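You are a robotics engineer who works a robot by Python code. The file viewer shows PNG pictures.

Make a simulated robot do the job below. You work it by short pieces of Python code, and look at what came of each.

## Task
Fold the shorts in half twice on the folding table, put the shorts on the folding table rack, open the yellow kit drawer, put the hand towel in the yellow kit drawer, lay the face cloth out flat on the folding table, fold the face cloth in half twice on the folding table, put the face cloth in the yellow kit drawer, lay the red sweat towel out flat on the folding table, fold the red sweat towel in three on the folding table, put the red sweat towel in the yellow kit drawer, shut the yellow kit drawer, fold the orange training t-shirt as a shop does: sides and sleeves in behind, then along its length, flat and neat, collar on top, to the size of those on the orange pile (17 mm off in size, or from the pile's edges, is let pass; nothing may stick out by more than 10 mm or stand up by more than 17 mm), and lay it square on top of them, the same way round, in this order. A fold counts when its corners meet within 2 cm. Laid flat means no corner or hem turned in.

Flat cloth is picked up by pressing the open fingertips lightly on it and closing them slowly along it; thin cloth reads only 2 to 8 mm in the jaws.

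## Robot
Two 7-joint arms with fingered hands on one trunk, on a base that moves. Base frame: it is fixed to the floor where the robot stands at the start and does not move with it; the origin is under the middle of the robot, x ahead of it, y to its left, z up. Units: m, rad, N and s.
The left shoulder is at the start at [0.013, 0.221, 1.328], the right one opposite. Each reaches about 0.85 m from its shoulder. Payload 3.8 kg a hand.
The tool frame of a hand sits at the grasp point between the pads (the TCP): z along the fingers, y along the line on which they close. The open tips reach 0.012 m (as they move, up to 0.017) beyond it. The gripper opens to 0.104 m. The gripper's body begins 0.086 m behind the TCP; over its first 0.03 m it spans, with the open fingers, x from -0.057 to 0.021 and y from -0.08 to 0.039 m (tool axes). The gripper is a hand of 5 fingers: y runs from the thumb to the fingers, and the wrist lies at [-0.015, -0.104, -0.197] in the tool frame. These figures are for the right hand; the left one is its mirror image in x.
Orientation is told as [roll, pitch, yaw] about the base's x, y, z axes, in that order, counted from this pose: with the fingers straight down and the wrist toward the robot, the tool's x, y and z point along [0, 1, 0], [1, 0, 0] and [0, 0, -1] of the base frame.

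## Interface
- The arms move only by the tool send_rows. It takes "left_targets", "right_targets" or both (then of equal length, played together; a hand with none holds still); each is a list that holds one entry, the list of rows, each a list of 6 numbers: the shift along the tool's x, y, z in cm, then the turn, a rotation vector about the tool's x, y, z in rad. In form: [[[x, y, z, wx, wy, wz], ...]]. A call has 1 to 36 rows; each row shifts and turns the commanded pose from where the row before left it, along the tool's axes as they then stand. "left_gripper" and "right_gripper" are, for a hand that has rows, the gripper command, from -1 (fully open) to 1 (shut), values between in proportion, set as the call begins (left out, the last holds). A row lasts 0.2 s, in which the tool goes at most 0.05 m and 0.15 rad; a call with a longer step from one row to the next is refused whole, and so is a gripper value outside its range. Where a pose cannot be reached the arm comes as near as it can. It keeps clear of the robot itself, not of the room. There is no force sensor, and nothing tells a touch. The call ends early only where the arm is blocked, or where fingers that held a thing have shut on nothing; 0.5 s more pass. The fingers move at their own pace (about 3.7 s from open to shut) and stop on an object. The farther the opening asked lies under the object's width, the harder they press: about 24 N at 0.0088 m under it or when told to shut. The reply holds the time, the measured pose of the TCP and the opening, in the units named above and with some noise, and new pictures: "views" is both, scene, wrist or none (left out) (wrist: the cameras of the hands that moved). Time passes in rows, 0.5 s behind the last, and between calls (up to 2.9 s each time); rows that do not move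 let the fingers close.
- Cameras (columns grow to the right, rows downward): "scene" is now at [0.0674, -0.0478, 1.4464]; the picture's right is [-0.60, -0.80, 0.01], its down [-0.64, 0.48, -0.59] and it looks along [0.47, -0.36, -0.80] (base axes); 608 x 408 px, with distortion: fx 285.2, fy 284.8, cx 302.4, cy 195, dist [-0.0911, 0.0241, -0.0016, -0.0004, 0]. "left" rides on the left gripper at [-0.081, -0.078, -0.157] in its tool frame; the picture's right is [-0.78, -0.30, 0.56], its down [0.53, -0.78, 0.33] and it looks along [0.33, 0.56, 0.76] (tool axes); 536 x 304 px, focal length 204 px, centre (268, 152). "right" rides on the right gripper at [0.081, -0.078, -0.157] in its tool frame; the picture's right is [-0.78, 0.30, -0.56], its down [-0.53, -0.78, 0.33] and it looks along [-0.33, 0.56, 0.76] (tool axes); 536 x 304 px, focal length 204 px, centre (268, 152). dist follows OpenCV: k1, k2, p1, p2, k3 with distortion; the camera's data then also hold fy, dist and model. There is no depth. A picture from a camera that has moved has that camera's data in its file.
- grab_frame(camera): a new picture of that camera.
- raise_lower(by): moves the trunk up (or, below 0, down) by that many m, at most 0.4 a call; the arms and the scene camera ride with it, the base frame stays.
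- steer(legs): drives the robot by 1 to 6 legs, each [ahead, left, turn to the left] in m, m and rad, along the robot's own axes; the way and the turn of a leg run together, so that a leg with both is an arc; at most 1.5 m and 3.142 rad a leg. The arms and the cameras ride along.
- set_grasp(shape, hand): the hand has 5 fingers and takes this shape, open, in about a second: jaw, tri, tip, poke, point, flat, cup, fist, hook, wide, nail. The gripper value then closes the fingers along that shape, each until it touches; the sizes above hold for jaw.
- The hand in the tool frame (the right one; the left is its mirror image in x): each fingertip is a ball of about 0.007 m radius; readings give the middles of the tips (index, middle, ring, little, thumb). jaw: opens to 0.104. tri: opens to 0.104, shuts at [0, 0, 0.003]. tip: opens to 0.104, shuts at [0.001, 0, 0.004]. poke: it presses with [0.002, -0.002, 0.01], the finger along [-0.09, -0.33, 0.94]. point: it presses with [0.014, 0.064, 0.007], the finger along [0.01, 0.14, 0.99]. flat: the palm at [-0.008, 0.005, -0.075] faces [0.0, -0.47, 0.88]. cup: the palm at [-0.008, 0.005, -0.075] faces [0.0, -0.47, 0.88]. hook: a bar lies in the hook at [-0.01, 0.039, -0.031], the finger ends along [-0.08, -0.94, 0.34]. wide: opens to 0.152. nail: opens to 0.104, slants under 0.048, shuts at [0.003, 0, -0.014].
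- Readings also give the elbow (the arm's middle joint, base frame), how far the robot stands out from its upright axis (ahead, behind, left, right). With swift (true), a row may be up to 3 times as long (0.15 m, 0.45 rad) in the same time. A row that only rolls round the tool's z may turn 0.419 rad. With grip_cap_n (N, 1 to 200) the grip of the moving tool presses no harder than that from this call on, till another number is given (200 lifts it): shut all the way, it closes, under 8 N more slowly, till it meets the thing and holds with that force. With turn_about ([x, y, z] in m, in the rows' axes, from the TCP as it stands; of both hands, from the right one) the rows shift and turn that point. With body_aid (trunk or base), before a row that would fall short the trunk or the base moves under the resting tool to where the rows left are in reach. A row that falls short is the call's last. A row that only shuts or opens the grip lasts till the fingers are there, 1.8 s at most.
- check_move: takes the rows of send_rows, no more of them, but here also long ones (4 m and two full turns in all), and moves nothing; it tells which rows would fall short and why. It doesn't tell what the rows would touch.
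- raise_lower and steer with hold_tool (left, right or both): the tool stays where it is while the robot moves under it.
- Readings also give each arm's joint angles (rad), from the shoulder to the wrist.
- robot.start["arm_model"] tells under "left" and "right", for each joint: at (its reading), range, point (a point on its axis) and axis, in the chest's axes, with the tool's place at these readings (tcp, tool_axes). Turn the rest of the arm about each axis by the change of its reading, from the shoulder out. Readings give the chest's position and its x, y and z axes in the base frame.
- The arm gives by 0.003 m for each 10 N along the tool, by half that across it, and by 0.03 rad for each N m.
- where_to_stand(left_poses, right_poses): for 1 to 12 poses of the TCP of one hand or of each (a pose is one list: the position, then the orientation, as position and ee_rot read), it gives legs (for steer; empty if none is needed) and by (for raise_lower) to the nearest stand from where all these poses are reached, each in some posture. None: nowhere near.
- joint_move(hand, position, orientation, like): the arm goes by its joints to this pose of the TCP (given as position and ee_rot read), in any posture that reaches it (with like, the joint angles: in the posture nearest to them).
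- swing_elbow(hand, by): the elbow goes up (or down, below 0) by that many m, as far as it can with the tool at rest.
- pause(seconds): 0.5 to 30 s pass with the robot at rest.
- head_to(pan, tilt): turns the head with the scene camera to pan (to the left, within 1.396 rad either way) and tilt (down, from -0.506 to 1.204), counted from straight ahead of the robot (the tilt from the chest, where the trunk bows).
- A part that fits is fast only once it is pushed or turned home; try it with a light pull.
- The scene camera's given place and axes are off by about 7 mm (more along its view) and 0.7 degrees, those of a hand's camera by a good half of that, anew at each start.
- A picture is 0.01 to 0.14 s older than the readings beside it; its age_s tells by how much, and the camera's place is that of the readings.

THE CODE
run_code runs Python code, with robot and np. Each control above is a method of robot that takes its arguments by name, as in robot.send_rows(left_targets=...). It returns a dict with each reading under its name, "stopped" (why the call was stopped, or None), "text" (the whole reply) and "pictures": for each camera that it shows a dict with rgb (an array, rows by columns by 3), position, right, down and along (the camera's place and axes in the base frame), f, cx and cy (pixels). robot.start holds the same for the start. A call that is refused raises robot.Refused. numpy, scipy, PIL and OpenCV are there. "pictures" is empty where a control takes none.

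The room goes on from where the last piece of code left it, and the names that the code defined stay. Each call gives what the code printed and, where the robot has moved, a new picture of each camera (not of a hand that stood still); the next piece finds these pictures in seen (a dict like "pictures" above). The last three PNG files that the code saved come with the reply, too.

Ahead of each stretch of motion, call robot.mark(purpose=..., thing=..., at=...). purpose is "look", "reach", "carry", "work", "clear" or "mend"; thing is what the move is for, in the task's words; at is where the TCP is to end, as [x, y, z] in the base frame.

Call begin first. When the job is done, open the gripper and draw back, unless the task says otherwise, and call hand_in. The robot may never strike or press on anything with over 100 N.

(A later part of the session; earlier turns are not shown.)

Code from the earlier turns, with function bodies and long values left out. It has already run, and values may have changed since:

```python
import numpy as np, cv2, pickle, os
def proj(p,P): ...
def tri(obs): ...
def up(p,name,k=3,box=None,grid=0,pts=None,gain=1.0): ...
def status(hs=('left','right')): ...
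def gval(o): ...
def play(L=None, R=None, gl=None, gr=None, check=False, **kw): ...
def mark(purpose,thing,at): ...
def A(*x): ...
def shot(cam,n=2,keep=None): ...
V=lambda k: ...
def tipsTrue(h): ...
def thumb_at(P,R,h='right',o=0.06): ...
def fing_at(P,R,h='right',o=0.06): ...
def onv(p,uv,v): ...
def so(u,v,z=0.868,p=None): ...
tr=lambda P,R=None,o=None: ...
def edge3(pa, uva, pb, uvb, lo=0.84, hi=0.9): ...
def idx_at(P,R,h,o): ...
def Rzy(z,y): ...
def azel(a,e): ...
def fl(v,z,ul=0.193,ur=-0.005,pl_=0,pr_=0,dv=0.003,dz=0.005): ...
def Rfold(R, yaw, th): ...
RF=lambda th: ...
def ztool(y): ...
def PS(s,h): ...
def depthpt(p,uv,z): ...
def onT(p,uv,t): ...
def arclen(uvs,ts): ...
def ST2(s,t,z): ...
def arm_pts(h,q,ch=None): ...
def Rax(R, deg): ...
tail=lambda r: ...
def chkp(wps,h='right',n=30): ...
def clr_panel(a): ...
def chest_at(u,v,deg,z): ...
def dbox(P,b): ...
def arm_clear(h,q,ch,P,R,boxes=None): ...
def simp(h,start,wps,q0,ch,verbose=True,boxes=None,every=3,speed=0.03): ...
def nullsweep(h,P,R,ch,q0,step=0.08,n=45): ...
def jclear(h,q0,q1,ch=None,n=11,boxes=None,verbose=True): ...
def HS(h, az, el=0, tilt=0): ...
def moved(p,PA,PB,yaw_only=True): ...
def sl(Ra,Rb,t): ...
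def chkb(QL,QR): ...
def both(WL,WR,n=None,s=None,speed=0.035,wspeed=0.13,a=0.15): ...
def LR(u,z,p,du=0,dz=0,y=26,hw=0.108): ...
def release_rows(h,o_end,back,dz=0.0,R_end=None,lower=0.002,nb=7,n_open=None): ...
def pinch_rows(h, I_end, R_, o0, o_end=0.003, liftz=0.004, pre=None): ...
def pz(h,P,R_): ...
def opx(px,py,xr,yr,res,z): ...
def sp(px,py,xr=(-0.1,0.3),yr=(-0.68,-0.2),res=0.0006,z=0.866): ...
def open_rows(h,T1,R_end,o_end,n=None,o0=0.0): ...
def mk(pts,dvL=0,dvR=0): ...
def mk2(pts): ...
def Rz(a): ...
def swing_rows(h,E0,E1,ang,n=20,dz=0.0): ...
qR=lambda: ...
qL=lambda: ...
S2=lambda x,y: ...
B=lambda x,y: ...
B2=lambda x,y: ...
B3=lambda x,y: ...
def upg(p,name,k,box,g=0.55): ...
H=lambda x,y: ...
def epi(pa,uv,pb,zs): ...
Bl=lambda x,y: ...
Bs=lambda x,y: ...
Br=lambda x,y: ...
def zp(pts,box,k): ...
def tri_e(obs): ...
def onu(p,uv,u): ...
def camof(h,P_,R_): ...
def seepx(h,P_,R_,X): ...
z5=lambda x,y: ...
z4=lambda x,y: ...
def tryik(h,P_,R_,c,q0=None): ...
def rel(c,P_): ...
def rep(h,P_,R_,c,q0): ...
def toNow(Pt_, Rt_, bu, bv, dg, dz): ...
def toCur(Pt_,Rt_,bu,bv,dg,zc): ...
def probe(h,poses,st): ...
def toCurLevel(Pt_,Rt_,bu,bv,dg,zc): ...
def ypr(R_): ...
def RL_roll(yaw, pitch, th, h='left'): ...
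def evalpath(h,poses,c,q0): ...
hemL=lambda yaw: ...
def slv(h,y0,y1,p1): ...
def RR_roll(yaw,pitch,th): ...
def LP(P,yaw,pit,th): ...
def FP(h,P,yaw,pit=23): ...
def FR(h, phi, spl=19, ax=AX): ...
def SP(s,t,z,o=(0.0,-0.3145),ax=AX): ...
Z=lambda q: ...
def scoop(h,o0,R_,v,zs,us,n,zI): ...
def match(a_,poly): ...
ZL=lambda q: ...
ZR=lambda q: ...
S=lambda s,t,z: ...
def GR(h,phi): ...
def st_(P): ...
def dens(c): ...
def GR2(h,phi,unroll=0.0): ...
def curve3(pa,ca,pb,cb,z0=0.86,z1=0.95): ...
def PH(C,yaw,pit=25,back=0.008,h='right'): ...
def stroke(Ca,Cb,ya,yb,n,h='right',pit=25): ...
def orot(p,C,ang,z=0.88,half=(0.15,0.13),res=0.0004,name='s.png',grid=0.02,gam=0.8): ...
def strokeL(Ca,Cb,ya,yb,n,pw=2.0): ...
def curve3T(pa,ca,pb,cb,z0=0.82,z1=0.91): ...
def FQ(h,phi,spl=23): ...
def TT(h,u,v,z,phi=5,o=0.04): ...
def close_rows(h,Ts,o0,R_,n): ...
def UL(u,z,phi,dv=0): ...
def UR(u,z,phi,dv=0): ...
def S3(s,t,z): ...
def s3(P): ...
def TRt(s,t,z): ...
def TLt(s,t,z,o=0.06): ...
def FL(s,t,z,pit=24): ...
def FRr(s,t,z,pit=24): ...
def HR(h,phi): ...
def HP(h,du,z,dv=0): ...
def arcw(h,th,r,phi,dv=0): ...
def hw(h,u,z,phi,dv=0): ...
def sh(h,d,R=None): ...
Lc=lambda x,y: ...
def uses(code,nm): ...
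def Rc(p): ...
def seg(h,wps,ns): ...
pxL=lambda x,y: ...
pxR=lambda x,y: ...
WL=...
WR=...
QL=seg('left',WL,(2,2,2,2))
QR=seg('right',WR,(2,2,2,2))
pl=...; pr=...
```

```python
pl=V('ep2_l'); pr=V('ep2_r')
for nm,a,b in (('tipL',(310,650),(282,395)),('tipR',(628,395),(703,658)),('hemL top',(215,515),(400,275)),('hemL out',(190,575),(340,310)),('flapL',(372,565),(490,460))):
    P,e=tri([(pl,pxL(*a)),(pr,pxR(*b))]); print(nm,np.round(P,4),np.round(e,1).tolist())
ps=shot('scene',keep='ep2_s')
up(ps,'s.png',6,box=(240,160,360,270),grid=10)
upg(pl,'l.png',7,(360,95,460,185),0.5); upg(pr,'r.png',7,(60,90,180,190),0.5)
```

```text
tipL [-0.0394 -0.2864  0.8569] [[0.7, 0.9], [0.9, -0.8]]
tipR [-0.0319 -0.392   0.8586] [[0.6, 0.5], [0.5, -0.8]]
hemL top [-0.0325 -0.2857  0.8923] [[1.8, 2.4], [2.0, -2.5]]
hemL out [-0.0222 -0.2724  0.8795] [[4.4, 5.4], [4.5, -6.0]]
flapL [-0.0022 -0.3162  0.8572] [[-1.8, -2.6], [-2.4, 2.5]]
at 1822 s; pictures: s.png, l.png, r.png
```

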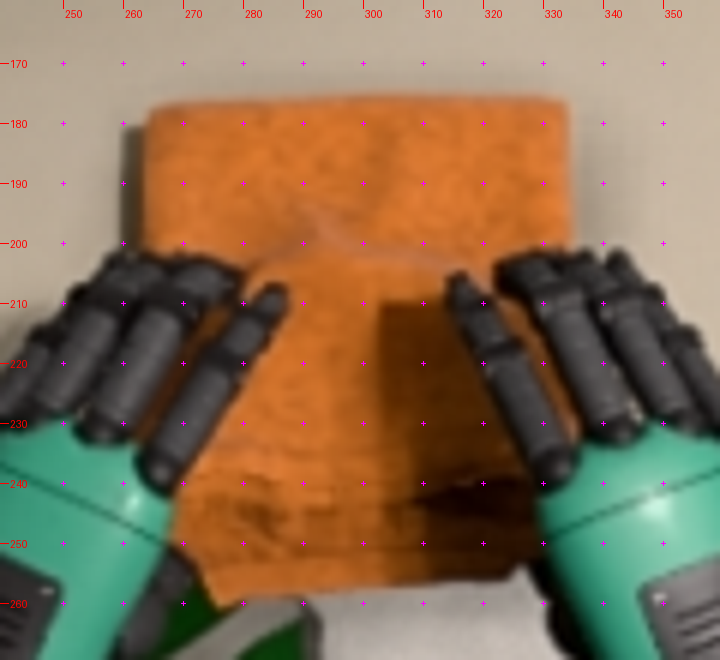

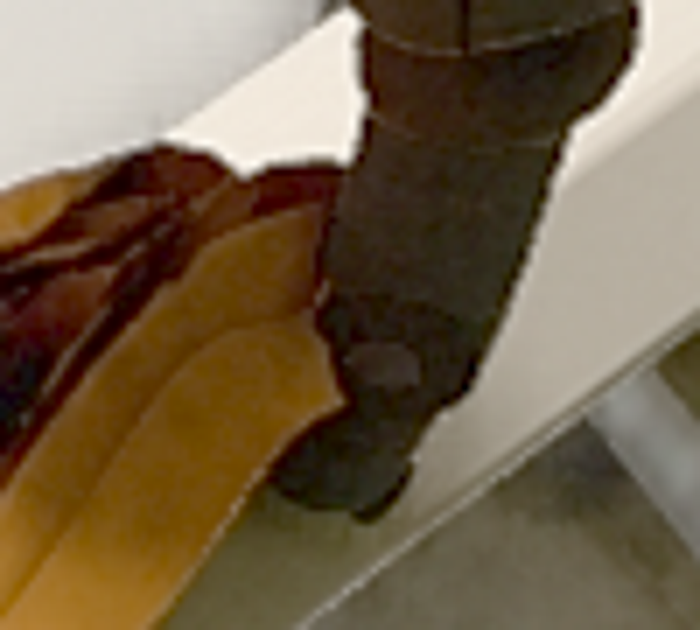

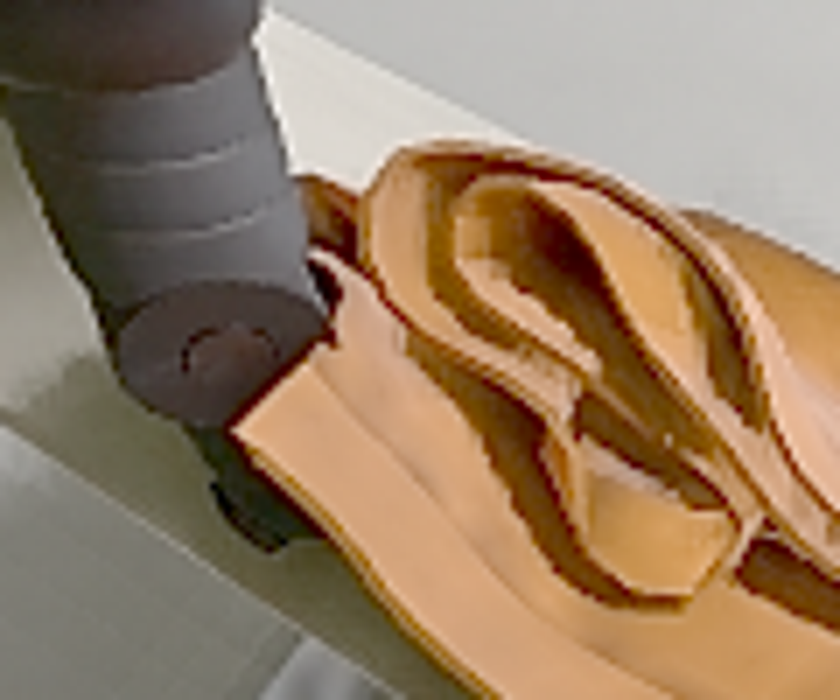

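```python
ps=V('ep2_s')
# top hem edge as seen from hand cameras
cR=[pxR(*p) for p in ((345,285),(370,273),(410,278),(450,295),(485,335),(503,380),(520,415),(550,445),(600,470),(660,485),(720,488),(770,505),(805,540),(828,575))]
cL=[pxL(*p) for p in ((188,560),(205,525),(240,507),(290,507),(330,505),(365,485),(400,455),(430,410),(450,375),(475,335),(505,315),(530,295),(555,288))]
s0=shot('scene',n=4,keep='ep2_s4')
upg(s0,'s.png',10,(255,215,345,270),0.6)
for nm,p_,c_ in (('R',pr,cR),('L',pl,cL)):
    for px in c_:
        o=[]
        for u_ in (0.0,-0.01,-0.02):
            P=onu(p_,px,u_); q=(np.array(proj(s0,P))-[255,215])*10
            o.append((np.round(P[1:],3).tolist(),np.round(q).astype(int).tolist()))
        print(nm,o)
```

```text
R [([-0.254, 0.876], [55, 253]), ([-0.261, 0.878], [85, 291]), ([-0.268, 0.879], [115, 329])]
R [([-0.257, 0.883], [68, 238]), ([-0.264, 0.884], [97, 276]), ([-0.271, 0.885], [127, 316])]
R [([-0.267, 0.888], [111, 226]), ([-0.273, 0.889], [138, 265]), ([-0.28, 0.89], [166, 305])]
R [([-0.279, 0.89], [166, 220]), ([-0.285, 0.891], [191, 259]), ([-0.29, 0.892], [217, 300])]
R [([-0.294, 0.887], [237, 227]), ([-0.299, 0.888], [259, 267]), ([-0.303, 0.889], [281, 307])]
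R [([-0.305, 0.879], [294, 244]), ([-0.31, 0.881], [313, 282]), ([-0.314, 0.882], [332, 321])]
R [([-0.315, 0.874], [341, 255]), ([-0.319, 0.876], [357, 292]), ([-0.322, 0.877], [374, 330])]
R [([-0.327, 0.872], [395, 259]), ([-0.33, 0.874], [409, 296]), ([-0.333, 0.875], [423, 334])]
R [([-0.342, 0.874], [466, 253]), ([-0.344, 0.875], [477, 291]), ([-0.346, 0.877], [488, 329])]
R [([-0.358, 0.88], [541, 239]), ([-0.359, 0.881], [548, 277]), ([-0.361, 0.882], [556, 317])]
R [([-0.373, 0.888], [609, 218]), ([-0.373, 0.889], [613, 258]), ([-0.373, 0.89], [617, 298])]
R [([-0.387, 0.892], [678, 208]), ([-0.386, 0.893], [678, 248]), ([-0.386, 0.893], [679, 290])]
R [([-0.4, 0.889], [741, 213]), ([-0.399, 0.89], [739, 253]), ([-0.398, 0.891], [737, 294])]
R [([-0.411, 0.885], [790, 222]), ([-0.409, 0.886], [785, 261]), ([-0.408, 0.887], [781, 302])]
L [([-0.272, 0.886], [138, 230]), ([-0.273, 0.887], [137, 269]), ([-0.273, 0.888], [137, 310])]
L [([-0.282, 0.891], [181, 217]), ([-0.282, 0.892], [179, 257]), ([-0.282, 0.893], [177, 298])]
L [([-0.294, 0.89], [237, 220]), ([-0.293, 0.891], [232, 260]), ([-0.293, 0.892], [227, 300])]
L [([-0.306, 0.881], [298, 238]), ([-0.305, 0.883], [290, 277]), ([-0.304, 0.884], [283, 317])]
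L [([-0.317, 0.875], [347, 252]), ([-0.315, 0.877], [338, 290]), ([-0.313, 0.878], [328, 329])]
L [([-0.329, 0.874], [405, 254]), ([-0.326, 0.876], [393, 292]), ([-0.324, 0.877], [380, 330])]
L [([-0.343, 0.875], [471, 250]), ([-0.34, 0.877], [456, 288]), ([-0.337, 0.878], [441, 327])]
L [([-0.359, 0.881], [546, 236]), ([-0.355, 0.882], [528, 275]), ([-0.351, 0.884], [509, 314])]
L [([-0.371, 0.886], [603, 223]), ([-0.366, 0.887], [582, 262]), ([-0.362, 0.888], [561, 303])]
L [([-0.386, 0.892], [672, 208]), ([-0.38, 0.893], [649, 249]), ([-0.375, 0.893], [624, 290])]
L [([-0.398, 0.892], [730, 208]), ([-0.392, 0.893], [703, 248]), ([-0.385, 0.893], [676, 290])]
L [([-0.409, 0.892], [782, 205]), ([-0.402, 0.893], [753, 246]), ([-0.395, 0.894], [724, 288])]
L [([-0.417, 0.89], [820, 211]), ([-0.41, 0.891], [790, 251]), ([-0.403, 0.891], [759, 292])]
at 1822 s; pictures: s.png
```

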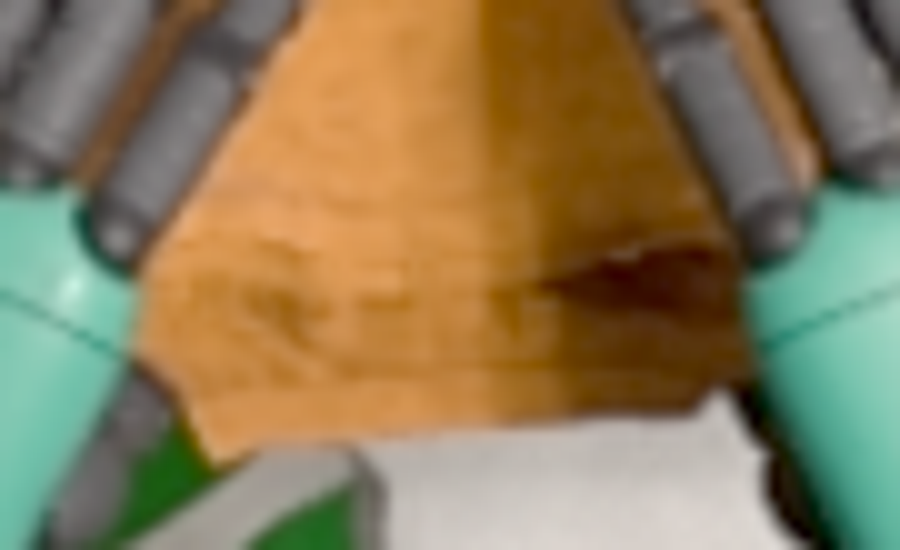

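```python
P,e=tri([(V('ep2_l'),pxL(262,658)),(V('ep2_r'),pxR(275,360))]); print('IP disc o=.09',np.round(P,4),np.round(e,1).tolist(),'tip',np.round(tipsTrue('left')[4],4))
P1,e=tri([(V('hf6_l'),(240+152/4,70+575/4)),(V('hf6_r'),(20+258/4,70+140/4))]); print('IP disc o=.03',np.round(P1,4),np.round(e,1).tolist())
tt=A(-0.005,-0.265,0.945)
R0=FQ('left',12); R1=FQ('left',-5)
print('tool frame o=.03',np.round(R0.T@(P1-tt),4),' o=.09',np.round(R1.T@(P-tipsTrue('left')[4]),4))
for phi in (-10,-15):
    WL=[TT('left',-0.013,-0.275,0.85,phi=phi,o=0.05),TT('left',-0.008,-0.275,0.868,phi=phi,o=0.05),TT('left',0.006,-0.275,0.869,phi=phi,o=0.04),TT('left',0.004,-0.275,0.869,phi=phi,o=0.0)]
    WR=[TT('right',-0.013,-0.401,0.85,phi=phi,o=0.05),TT('right',-0.008,-0.401,0.868,phi=phi,o=0.05),TT('right',0.006,-0.401,0.869,phi=phi,o=0.04),TT('right',0.004,-0.401,0.869,phi=phi,o=0.0)]
    QL,QR=both(WL,WR,n=14); print(phi,chkb(QL,QR))
```

```text
IP disc o=.09 [-0.0333 -0.276   0.8601] [[0.6, 0.8], [0.8, -0.7]] tip [-0.0126 -0.2759  0.8489]
IP disc o=.03 [-0.0248 -0.2616  0.9518] [[0.8, 1.1], [1.0, -1.0]]
tool frame o=.03 [-0.006  -0.0095 -0.018 ]  o=.09 [-0.0088  0.0005 -0.0219]
left max step 0.87 0.024
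right max step 0.87 0.024
['every row is in reach']
-10 True
left max step 1.07 0.031
right max step 1.07 0.031
['every row is in reach']
-15 True
at 1822 s; pictures: scene
```

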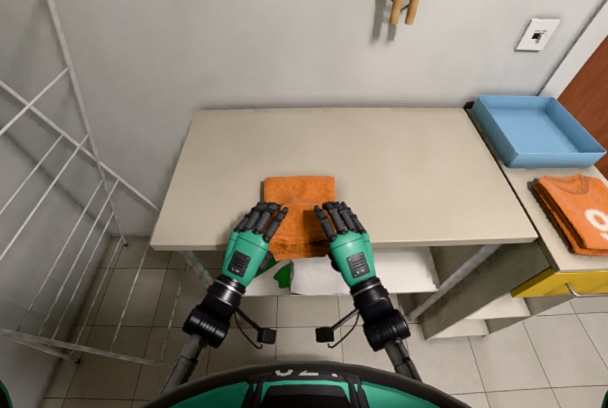

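```python
def closing(h,T0,T1,phi0,phi1,o0,o1,n,extra=1):
    Q=[]
    for k in range(1,n+extra+1):
        a=min(k/n,1.0); o=max(o1,o0-0.0056*k) if o1<o0 else o1
        Q.append(TT(h,*(T0+(T1-T0)*a),phi=phi0+(phi1-phi0)*a,o=o))
    return Q
QL=closing('left',A(-0.013,-0.275,0.848),A(-0.013,-0.275,0.862),-5,-13,0.09,0.046,8)
QR=closing('right',A(-0.013,-0.401,0.848),A(-0.013,-0.401,0.862),-5,-13,0.09,0.046,8)
if chkb(QL,QR):
    mark('reach','orange training t-shirt',(QL[-1][0]+QR[-1][0])/2)
    play(L=QL,R=QR,gl=gval(0.046),gr=gval(0.046))
    status()
    pl=shot('left',keep='ep3_l'); pr=shot('right',keep='ep3_r')
    upg(pl,'l.png',4,(230,40,490,260),0.6); upg(pr,'r.png',4,(46,40,306,260),0.6)
    for h in ('left','right'): print(h,np.round(tipsTrue(h),3))
```

```text
left max step 0.22 0.017
right max step 0.21 0.017
['every row is in reach']
t 1824.3 base [-0.3922 -0.3421 -0.0195] chest [-0.4131 -0.3387  1.2923] trunk [-0.363, 0.094] out [0.42, 0.39, 0.34, 0.35]
  left [-0.0038 -0.2805  0.8939] err [0.2841 0.0269 1.3484] mm [-0.002 -0.003  0.002] open 0.0436 q [-0.469, 0.115, -0.229, 1.707, -0.319, 0.644, 0.208] elb [-0.4814 -0.0894  1.022 ]
  right [-0.0068 -0.3974  0.8888] err [0.0709 0.0376 0.5909] mm [0.001 0.004 0.   ] open 0.0452 q [-0.487, 0.024, -0.232, 1.688, -0.305, 0.639, 0.108] elb [-0.4952 -0.5588  1.023 ]
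left [[ 0.005 -0.296  0.919]
 [ 0.012 -0.281  0.921]
 [ 0.016 -0.264  0.922]
 [ 0.014 -0.247  0.932]
 [-0.012 -0.275  0.863]]
right [[ 0.007 -0.382  0.918]
 [ 0.013 -0.399  0.919]
 [ 0.016 -0.415  0.921]
 [ 0.011 -0.431  0.931]
 [-0.013 -0.4    0.862]]
at 1824 s; pictures: scene, right, left, l.png, r.png
```

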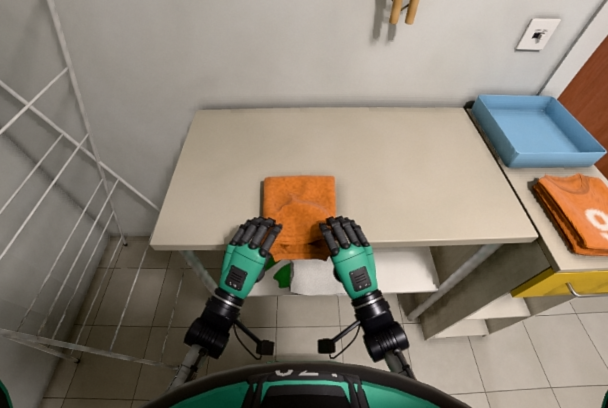

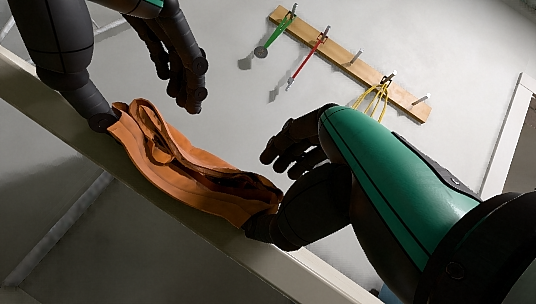

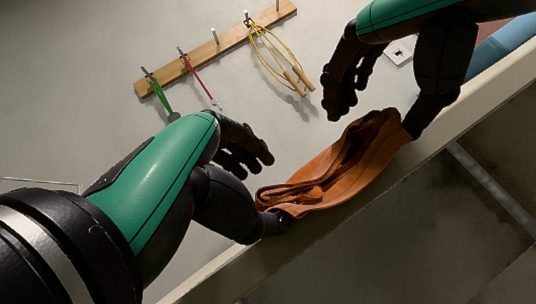

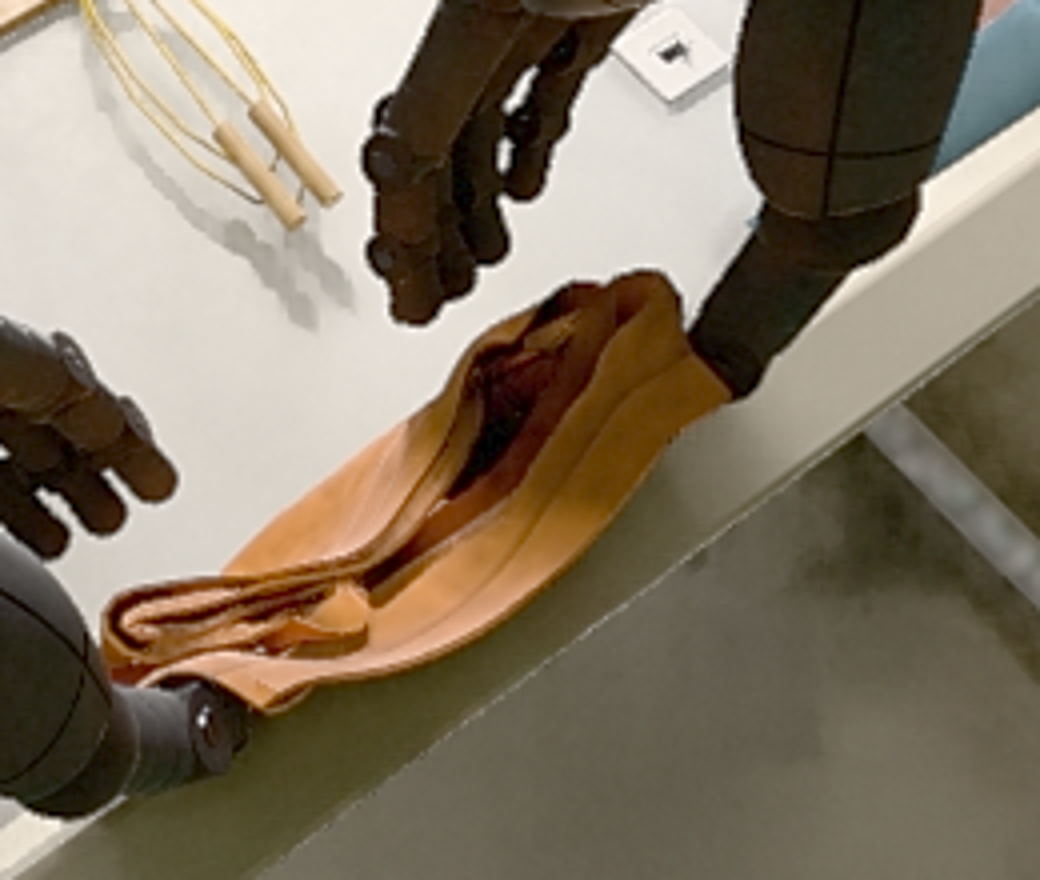

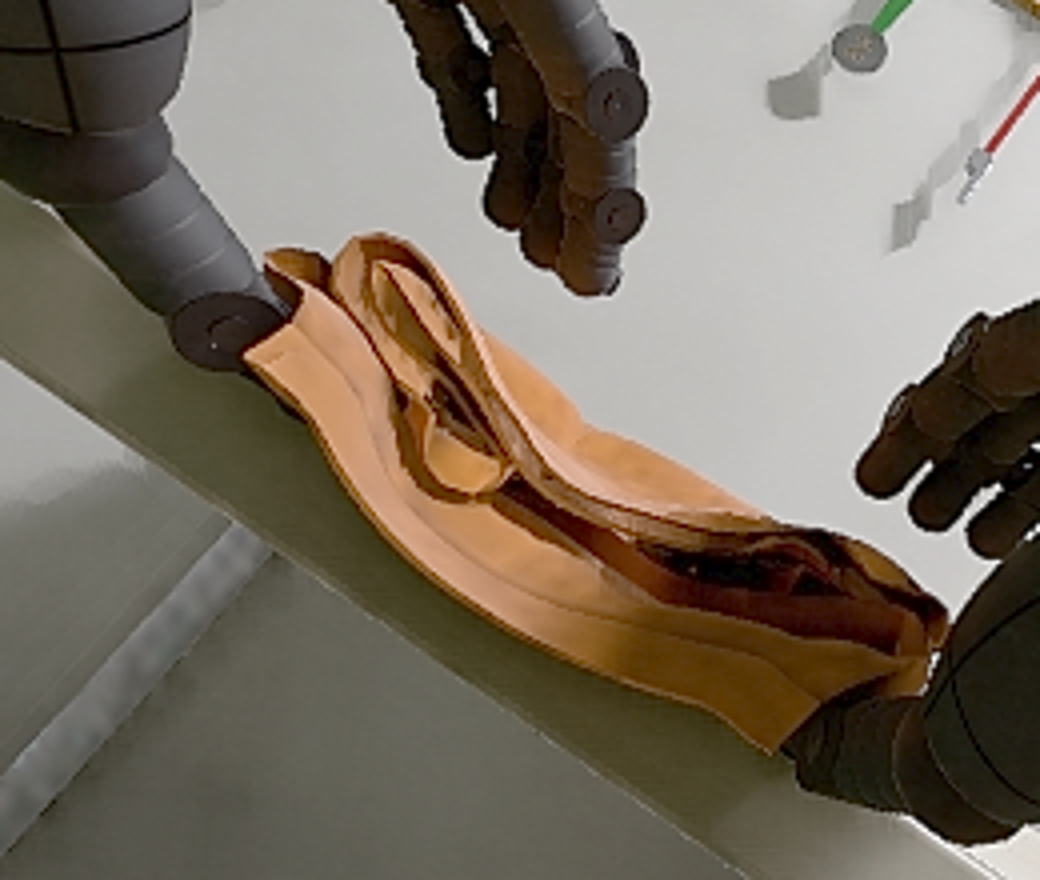

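```python
WL=[TT('left',-0.011,-0.275,0.870,phi=-13,o=0.044),TT('left',0.005,-0.275,0.870,phi=-12,o=0.044)]
WR=[TT('right',-0.011,-0.401,0.870,phi=-13,o=0.045),TT('right',0.007,-0.401,0.870,phi=-12,o=0.045)]
QL=seg('left',WL,(1,3)); QR=seg('right',WR,(1,3))
if chkb(QL,QR):
    mark('reach','orange training t-shirt',(QL[-1][0]+QR[-1][0])/2)
    play(L=QL,R=QR)
    status()
    pl=shot('left',keep='ep4_l'); pr=shot('right',keep='ep4_r'); ps=shot('scene',keep='ep4_s')
    upg(pl,'l.png',4,(230,40,490,260),0.6); upg(pr,'r.png',4,(46,40,306,260),0.6)
    up(ps,'s.png',6,box=(240,160,360,270),grid=10)
    for h in ('left','right'): print(h,np.round(tipsTrue(h),3))
```

```text
left max step 0.73 0.006
right max step 0.79 0.006
['every row is in reach']
t 1825.4 base [-0.3922 -0.3421 -0.0195] chest [-0.4131 -0.3388  1.2927] trunk [-0.363, 0.094] out [0.44, 0.39, 0.34, 0.35]
  left [ 0.0138 -0.2797  0.9004] err [-0.3826  0.4248  0.9477] mm [-0.005 -0.001 -0.002] open 0.0436 q [-0.419, 0.166, -0.265, 1.717, -0.232, 0.572, 0.18] elb [-0.4665 -0.0758  1.018 ]
  right [ 0.0137 -0.3972  0.8963] err [0.2375 0.2449 0.5804] mm [ 0.002 -0.004  0.001] open 0.0452 q [-0.429, 0.063, -0.265, 1.689, -0.229, 0.572, 0.075] elb [-0.4797 -0.5686  1.0169]
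left [[ 0.023 -0.295  0.925]
 [ 0.03  -0.28   0.927]
 [ 0.034 -0.264  0.928]
 [ 0.033 -0.246  0.938]
 [ 0.005 -0.274  0.87 ]]
right [[ 0.028 -0.382  0.926]
 [ 0.034 -0.399  0.927]
 [ 0.037 -0.414  0.928]
 [ 0.032 -0.431  0.938]
 [ 0.007 -0.4    0.87 ]]
at 1826 s; pictures: scene, right, left, l.png, r.png, s.png
```

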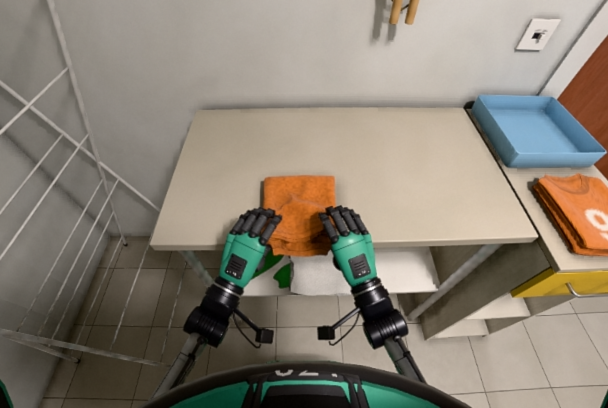

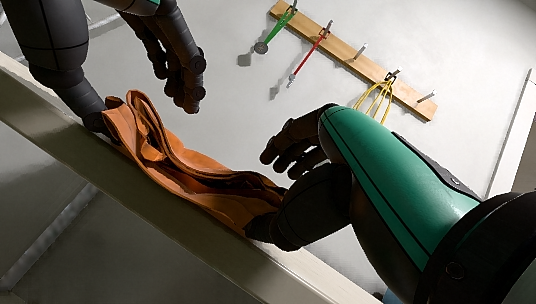

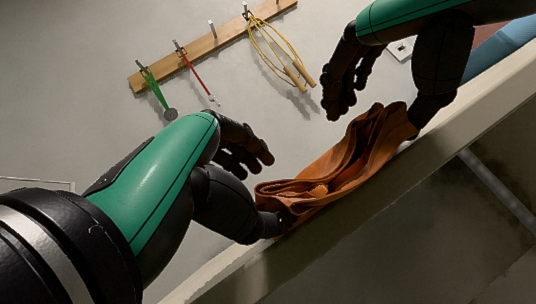

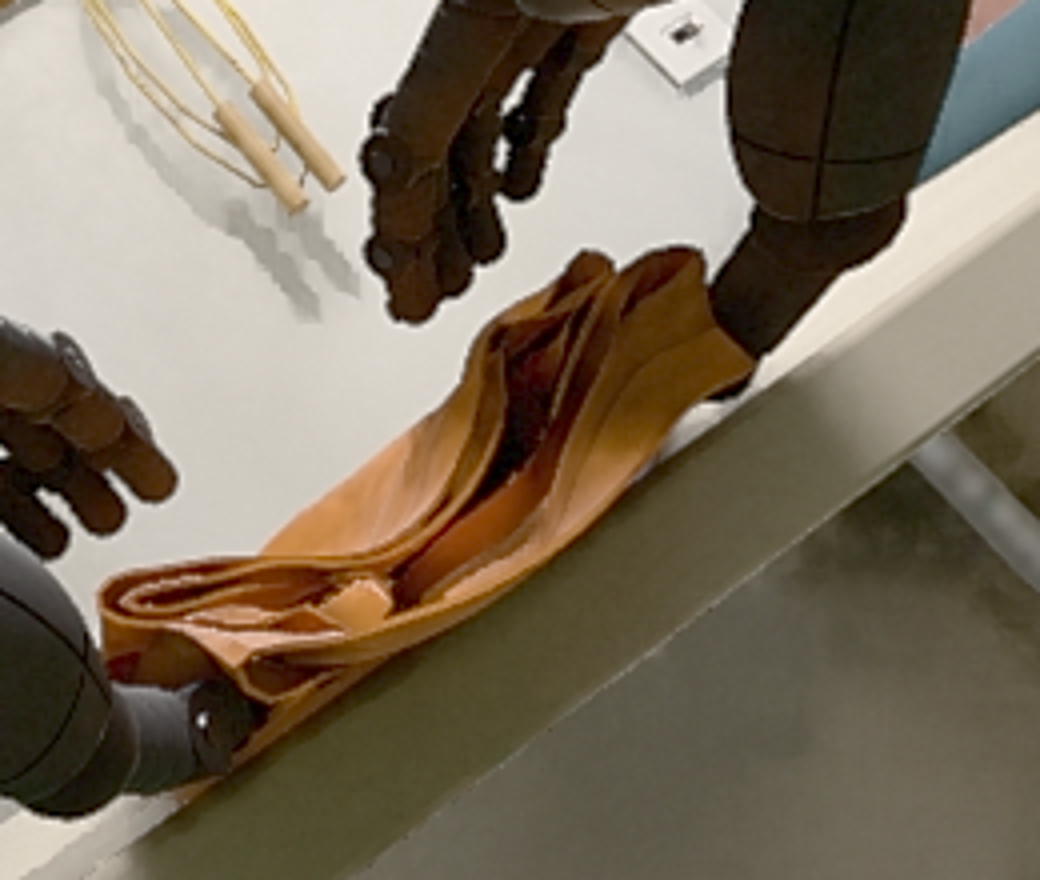

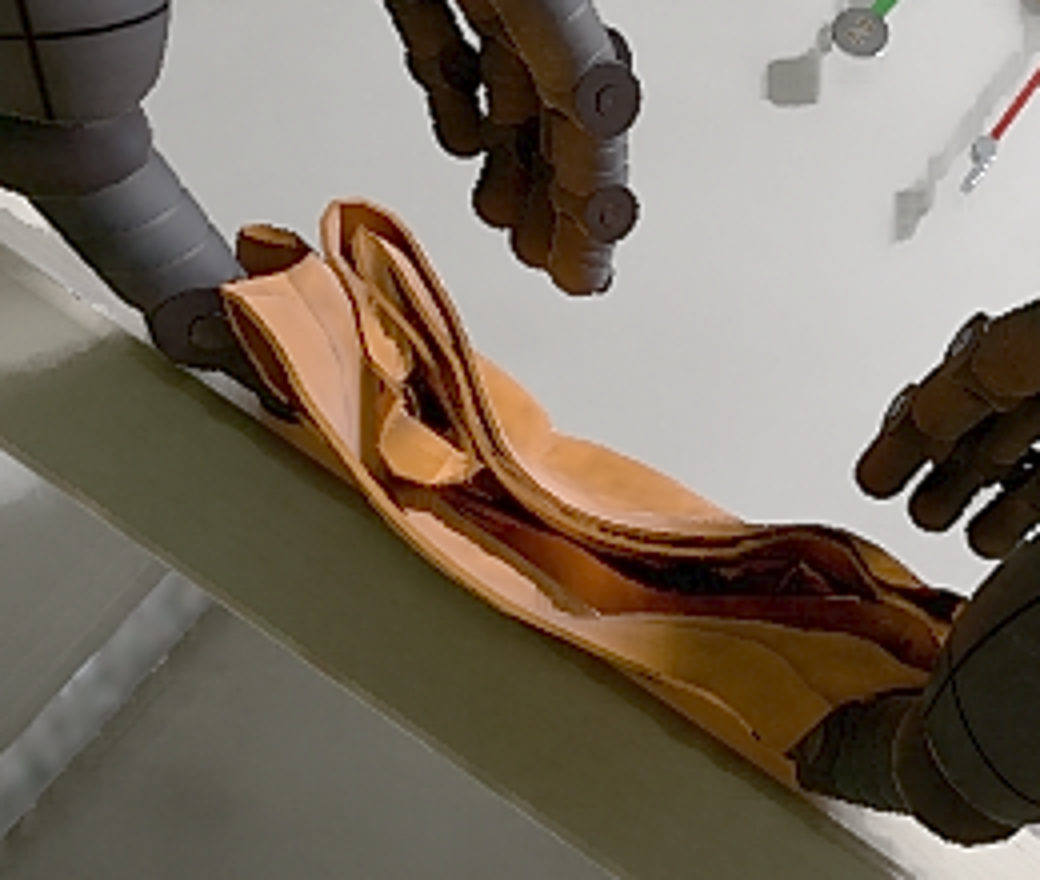

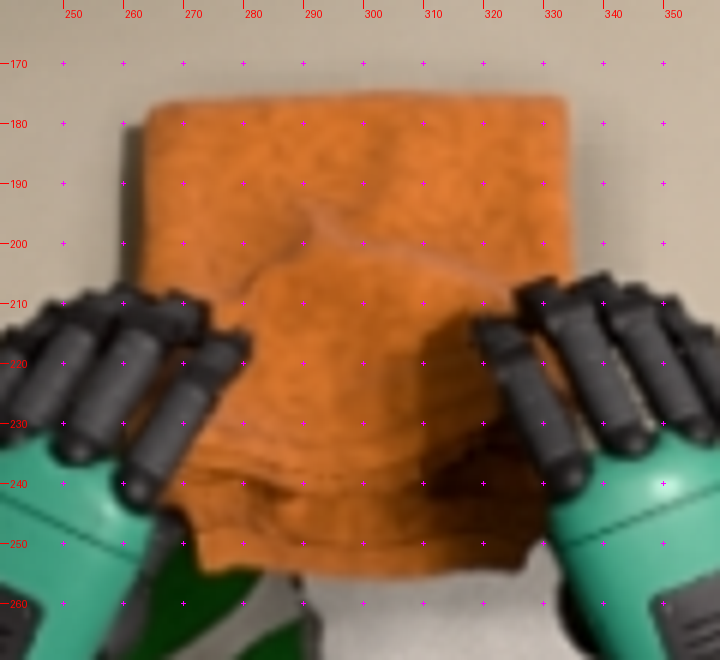

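```python
pl=V('ep4_l'); pr=V('ep4_r'); ps=V('ep4_s')
pxL=lambda x,y:(230+x/4,40+y/4); pxR=lambda x,y:(46+x/4,40+y/4)
for nm,a,b in (('tipL',(238,665),(222,288)),('tipR',(753,368),(758,738)),('hemL',(103,597),(333,205)),('flapL',(390,600),(460,475)),('hemR in',(497,335),(790,530))):
    P,e=tri([(pl,pxL(*a)),(pr,pxR(*b))]); print(nm,np.round(P,4),np.round(e,1).tolist(),np.round(proj(ps,P),1))
for px in ((590,255),(540,300),(700,255)):
    print(px,[ (np.round(onu(pl,pxL(*px),u_),3).tolist(), np.round(proj(ps,onu(pl,pxL(*px),u_)),1).tolist(), np.round((np.array(proj(pr,onu(pl,pxL(*px),u_)))-[46,40])*4).tolist()) for u_ in (0.01,0,-0.01,-0.02)])
upg(shot('scene',n=4),'s.png',10,(255,215,345,270),0.6)
```

```text
tipL [-0.0363 -0.2835  0.8762] [[0.2, 0.3], [0.3, -0.3]] [273.6 255.4]
tipR [-0.0367 -0.3912  0.8671] [[0.3, 0.2], [0.2, -0.4]] [325.2 256.7]
hemL [-0.0133 -0.2698  0.8999] [[1.0, 1.5], [1.2, -1.5]] [266.4 240.3]
flapL [-0.0067 -0.3188  0.8697] [[-1.0, -1.4], [-1.4, 1.5]] [290.8 244. ]
hemR in [-0.005  -0.3754  0.8998] [[1.3, 1.6], [1.3, -1.9]] [317.6 236.1]
(590, 255) [([0.01, -0.417, 0.907], [337.1, 227.8], [969.0, 612.0]), ([0.0, -0.409, 0.906], [333.9, 232.3], [947.0, 596.0]), ([-0.01, -0.402, 0.904], [330.7, 236.9], [922.0, 578.0]), ([-0.02, -0.395, 0.903], [327.4, 241.5], [894.0, 558.0])]
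(540, 300) [([0.01, -0.399, 0.904], [328.4, 228.5], [894.0, 573.0]), ([0.0, -0.392, 0.903], [325.6, 233.0], [872.0, 557.0]), ([-0.01, -0.386, 0.902], [322.7, 237.5], [847.0, 540.0]), ([-0.02, -0.379, 0.901], [319.8, 242.1], [818.0, 519.0])]
(700, 255) [([0.01, -0.439, 0.891], [346.8, 231.3], [1017.0, 733.0]), ([0.0, -0.43, 0.891], [343.2, 235.6], [994.0, 717.0]), ([-0.01, -0.422, 0.891], [339.6, 239.9], [969.0, 699.0]), ([-0.02, -0.413, 0.89], [335.9, 244.3], [941.0, 679.0])]
at 1826 s; pictures: s.png
```

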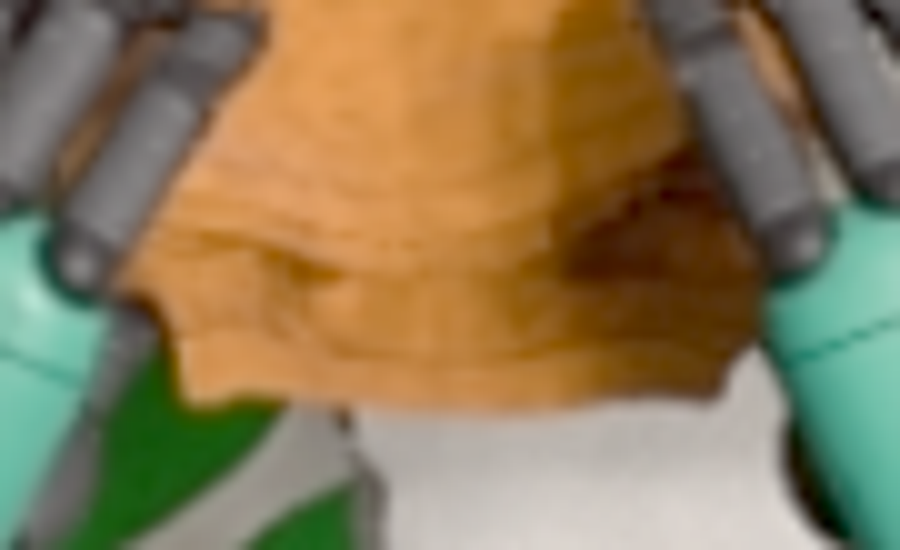

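```python
def closing2(h,T0,T1,phi0,phi1,o0,o1,n,nphi=3,extra=3):
    Q=[]
    for k in range(1,n+extra+1):
        a=min(k/n,1.0); b=min(k/nphi,1.0); o=max(o1,o0-0.0056*k)
        Q.append(TT(h,*(T0+(T1-T0)*a),phi=phi0+(phi1-phi0)*b,o=o))
    return Q
QL=closing2('left',A(0.005,-0.275,0.870),A(0.005,-0.275,0.873),-12,-7,0.044,0.003,7)
QR=closing2('right',A(0.007,-0.401,0.870),A(0.007,-0.401,0.873),-12,0,0.045,0.003,7)
if chkb(QL,QR):
    mark('reach','orange training t-shirt',(QL[-1][0]+QR[-1][0])/2)
    play(L=QL,R=QR,gl=1,gr=1)
    status()
    pl=shot('left',keep='ep5_l'); pr=shot('right',keep='ep5_r'); ps=shot('scene',keep='ep5_s')
    upg(pl,'l.png',4,(230,40,490,260),0.6); upg(pr,'r.png',4,(46,40,306,260),0.6)
    up(ps,'s.png',6,box=(240,160,360,270),grid=10)
    for h in ('left','right'): print(h,np.round(tipsTrue(h),3))
```

```text
left max step 0.24 0.029
right max step 0.3 0.07
['every row is in reach']
t 1828.0 base [-0.3922 -0.3421 -0.0195] chest [-0.4132 -0.3388  1.2927] trunk [-0.363, 0.094] out [0.43, 0.39, 0.34, 0.35]
  left [ 0.0082 -0.2756  0.8851] err [ 0.0605 -0.3026  1.3991] mm [-0.    -0.002  0.001] open 0.0 q [-0.438, 0.192, -0.271, 1.742, -0.225, 0.492, 0.211] elb [-0.4716 -0.0687  1.021 ]
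  right [ 0.0087 -0.4014  0.88  ] err [0.6889 0.5096 0.9161] mm [-0.001 -0.003 -0.001] open 0.0 q [-0.464, 0.113, -0.288, 1.805, -0.202, 0.305, 0.157] elb [-0.4893 -0.5832  1.021 ]
left [[ 0.01  -0.286  0.886]
 [ 0.019 -0.268  0.887]
 [ 0.02  -0.251  0.885]
 [ 0.016 -0.235  0.892]
 [ 0.007 -0.277  0.872]]
right [[ 0.016 -0.39   0.885]
 [ 0.022 -0.407  0.886]
 [ 0.021 -0.425  0.882]
 [ 0.017 -0.442  0.892]
 [ 0.007 -0.401  0.871]]
at 1828 s; pictures: scene, right, left, l.png, r.png, s.png
```

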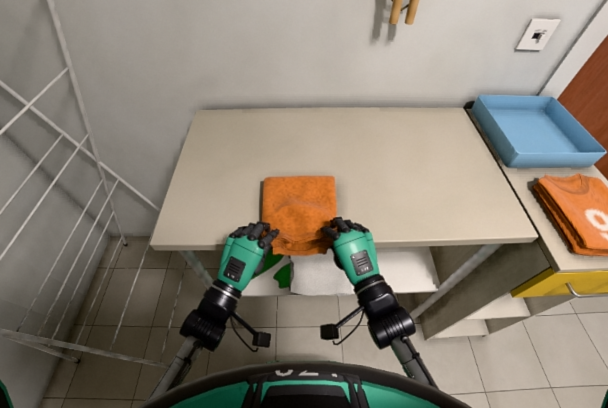

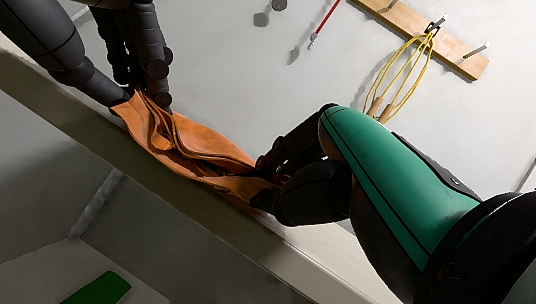

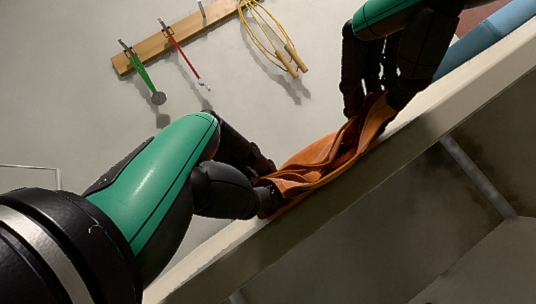

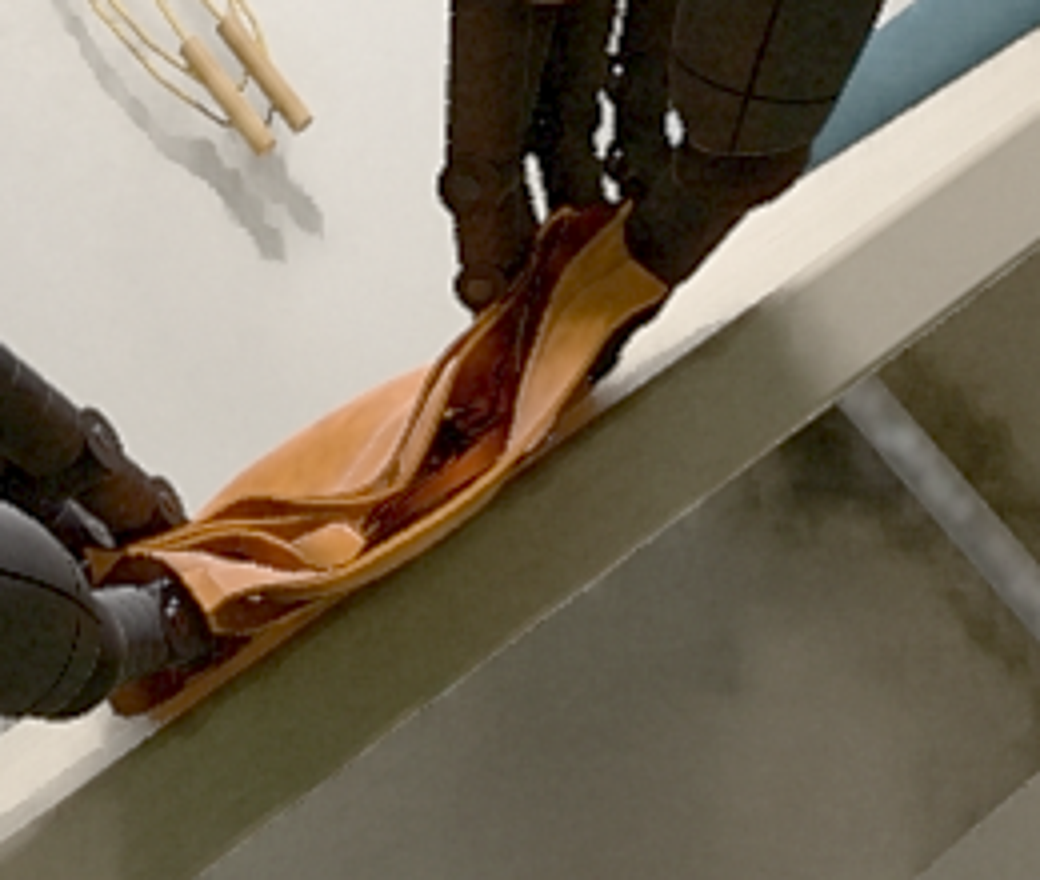

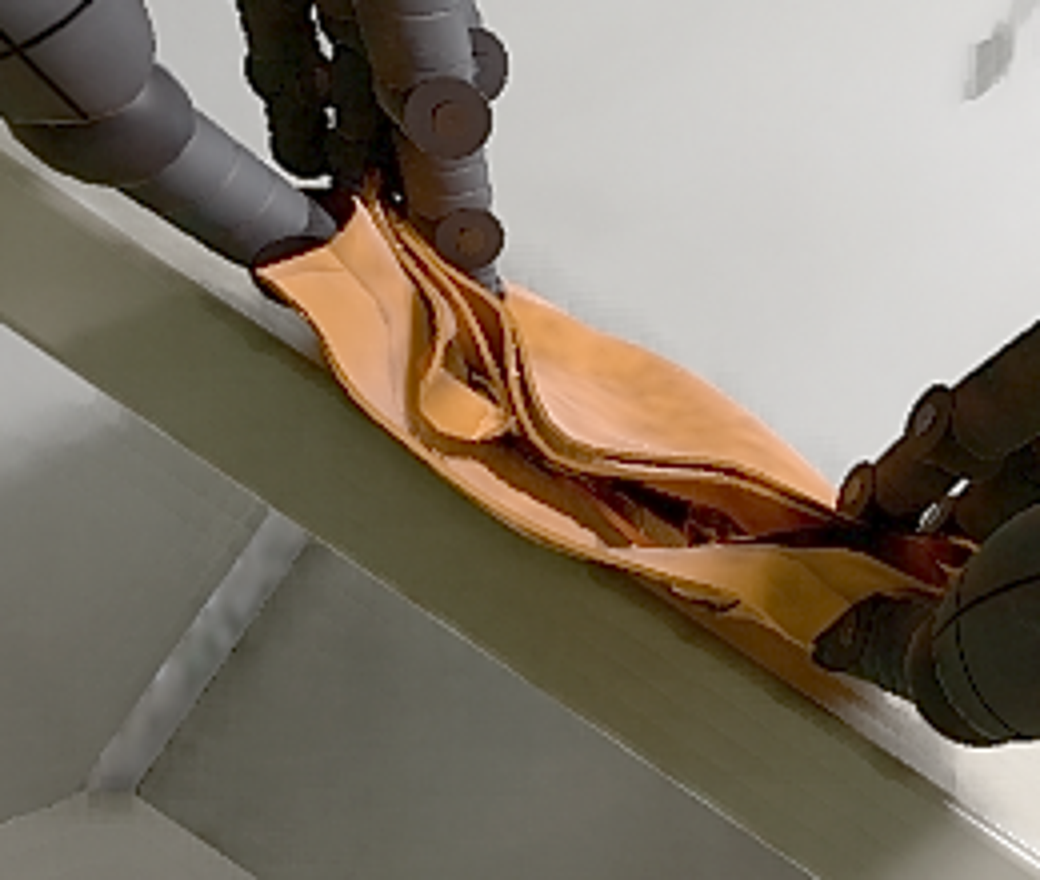

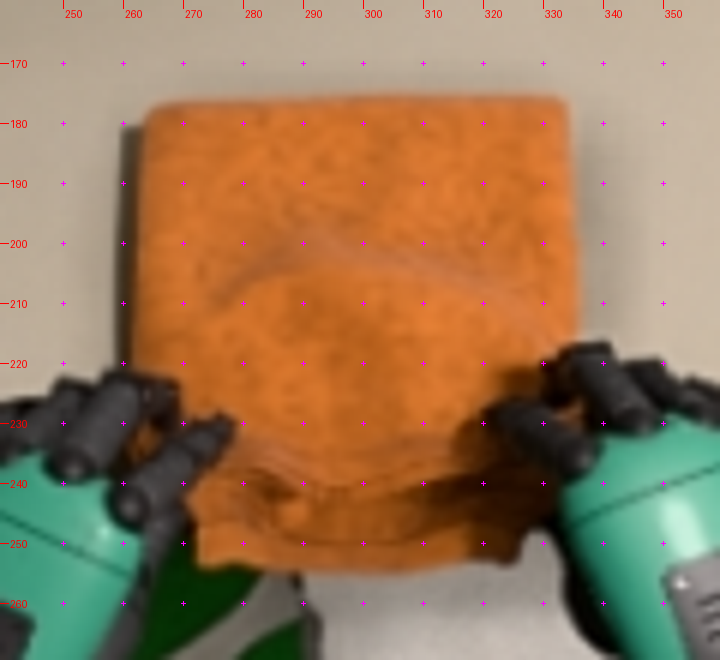

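```python
def TTs(u,vc,z,phi,half=0.064,yaw=0):
    c,s_=np.cos(np.radians(yaw)),np.sin(np.radians(yaw))
    out=[]
    for h,sg in (('left',1),('right',-1)):
        Rh=Rz(np.radians(yaw+1))@FQ(h,phi) if False else RZd(yaw+1)@FQ(h,phi)
        P=A(u-sg*half*s_,vc+sg*half*c,z)
        out.append((thumb_at(P,Rh,h,0.003),Rh))
    return out
def RZd(a):
    a=np.radians(a); return np.array([[np.cos(a),-np.sin(a),0],[np.sin(a),np.cos(a),0],[0,0,1]])
w1=TTs(0.012,-0.338,0.905,2,yaw=-0.5); w2=TTs(0.035,-0.338,0.965,17,half=0.0645,yaw=0)
print(w1[0][0],TT('left',0.012,-0.274,0.905,phi=2,o=0.003)[0])
QL,QR=both([w1[0],w2[0]],[w1[1],w2[1]],n=8)
if chkb(QL,QR):
    mark('carry','orange training t-shirt',(QL[-1][0]+QR[-1][0])/2)
    play(L=QL,R=QR)
    status()
    pl=shot('left',keep='lf1_l'); pr=shot('right',keep='lf1_r'); ps=shot('scene',keep='lf1_s')
    upg(pl,'l.png',3,(200,20,536,304),0.6); upg(pr,'r.png',3,(0,20,336,304),0.6)
    up(ps,'s.png',6,box=(240,150,360,260),grid=10)
```

```text
(array([ 0.0172, -0.2744,  0.9153]), array([[ 0.4303,  0.5459,  0.7189],
       [ 0.9026, -0.2482, -0.3518],
       [-0.0136,  0.8002, -0.5995]])) [ 0.0166 -0.2745  0.9153]
Traceback (most recent call last):
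  File "code740", line 13, in <module>
    QL,QR=both([w1[0],w2[0]],[w1[1],w2[1]],n=8)
          ~~~~^^^^^^^^^^^^^^^^^^^^^^^^^^^^^^^^^
  File "code394", line 4, in both
    d=np.max([[max(np.linalg.norm(k[i+1][0]-k[i][0])/speed,Rot.from_matrix(k[i+1][1]@k[i][1].T).magnitude()/wspeed,1e-3) for i in range(len(k)-1)] for k in K.values()],axis=0)
                                  ~~~~~~~~~^~~~~~~~
ValueError: setting an array element with a sequence. The requested array has an inhomogeneous shape after 2 dimensions. The detected shape was (2, 3) + inhomogeneous part.
at 1828 s; pictures: none, as the robot has not moved
```

```python
def TTs(u,vc,z,phi,half=0.064,yaw=0):
    c,s_=np.cos(np.radians(yaw)),np.sin(np.radians(yaw))
    out=[]
    for h,sg in (('left',1),('right',-1)):
        Rh=RZd(yaw+1)@FQ(h,phi)
        P=A(u-sg*half*s_,vc+sg*half*c,z)
        out.append(thumb_at(P,Rh,h,0.003))
    return out
w1=TTs(0.012,-0.338,0.905,2,yaw=-0.5); w2=TTs(0.035,-0.338,0.965,17,half=0.0645,yaw=0)
print(w1[0][0],w1[1][0],w2[0][0],w2[1][0])
QL,QR=both([w1[0],w2[0]],[w1[1],w2[1]],n=8)
if chkb(QL,QR):
    mark('carry','orange training t-shirt',(QL[-1][0]+QR[-1][0])/2)
    play(L=QL,R=QR)
    status()
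    pl=shot('left',keep='lf1_l'); pr=shot('right',keep='lf1_r'); ps=shot('scene',keep='lf1_s')
    upg(pl,'l.png',3,(200,20,536,304),0.6); upg(pr,'r.png',3,(0,20,336,304),0.6)
    up(ps,'s.png',6,box=(240,150,360,260),grid=10)
```

```text
[ 0.0172 -0.2744  0.9153] [ 0.0127 -0.4028  0.9111] [ 0.0419 -0.274   0.9741] [ 0.0385 -0.4034  0.9699]
left max step 1.55 0.062
right max step 1.6 0.062
['every row is in reach']
t 1830.5 base [-0.3922 -0.3421 -0.0195] chest [-0.4134 -0.3388  1.2926] trunk [-0.363, 0.094] out [0.46, 0.39, 0.42, 0.36]
  left [ 0.041  -0.2747  0.9751] err [-0.8503 -0.6981  1.0325] mm [-0.001 -0.001 -0.007] open 0.0 q [-0.255, 0.48, -0.37, 2.21, 0.01, -0.431, 0.436] elb [-0.4139  0.0075  1.0299]
  right [ 0.0375 -0.403   0.9702] err [-0.9689  0.4119  0.3464] mm [0.002 0.001 0.002] open 0.0 q [-0.3, 0.311, -0.36, 2.196, -0.017, -0.45, 0.302] elb [-0.442  -0.6391  1.0159]
at 1831 s; pictures: scene, right, left, l.png, r.png, s.png
```

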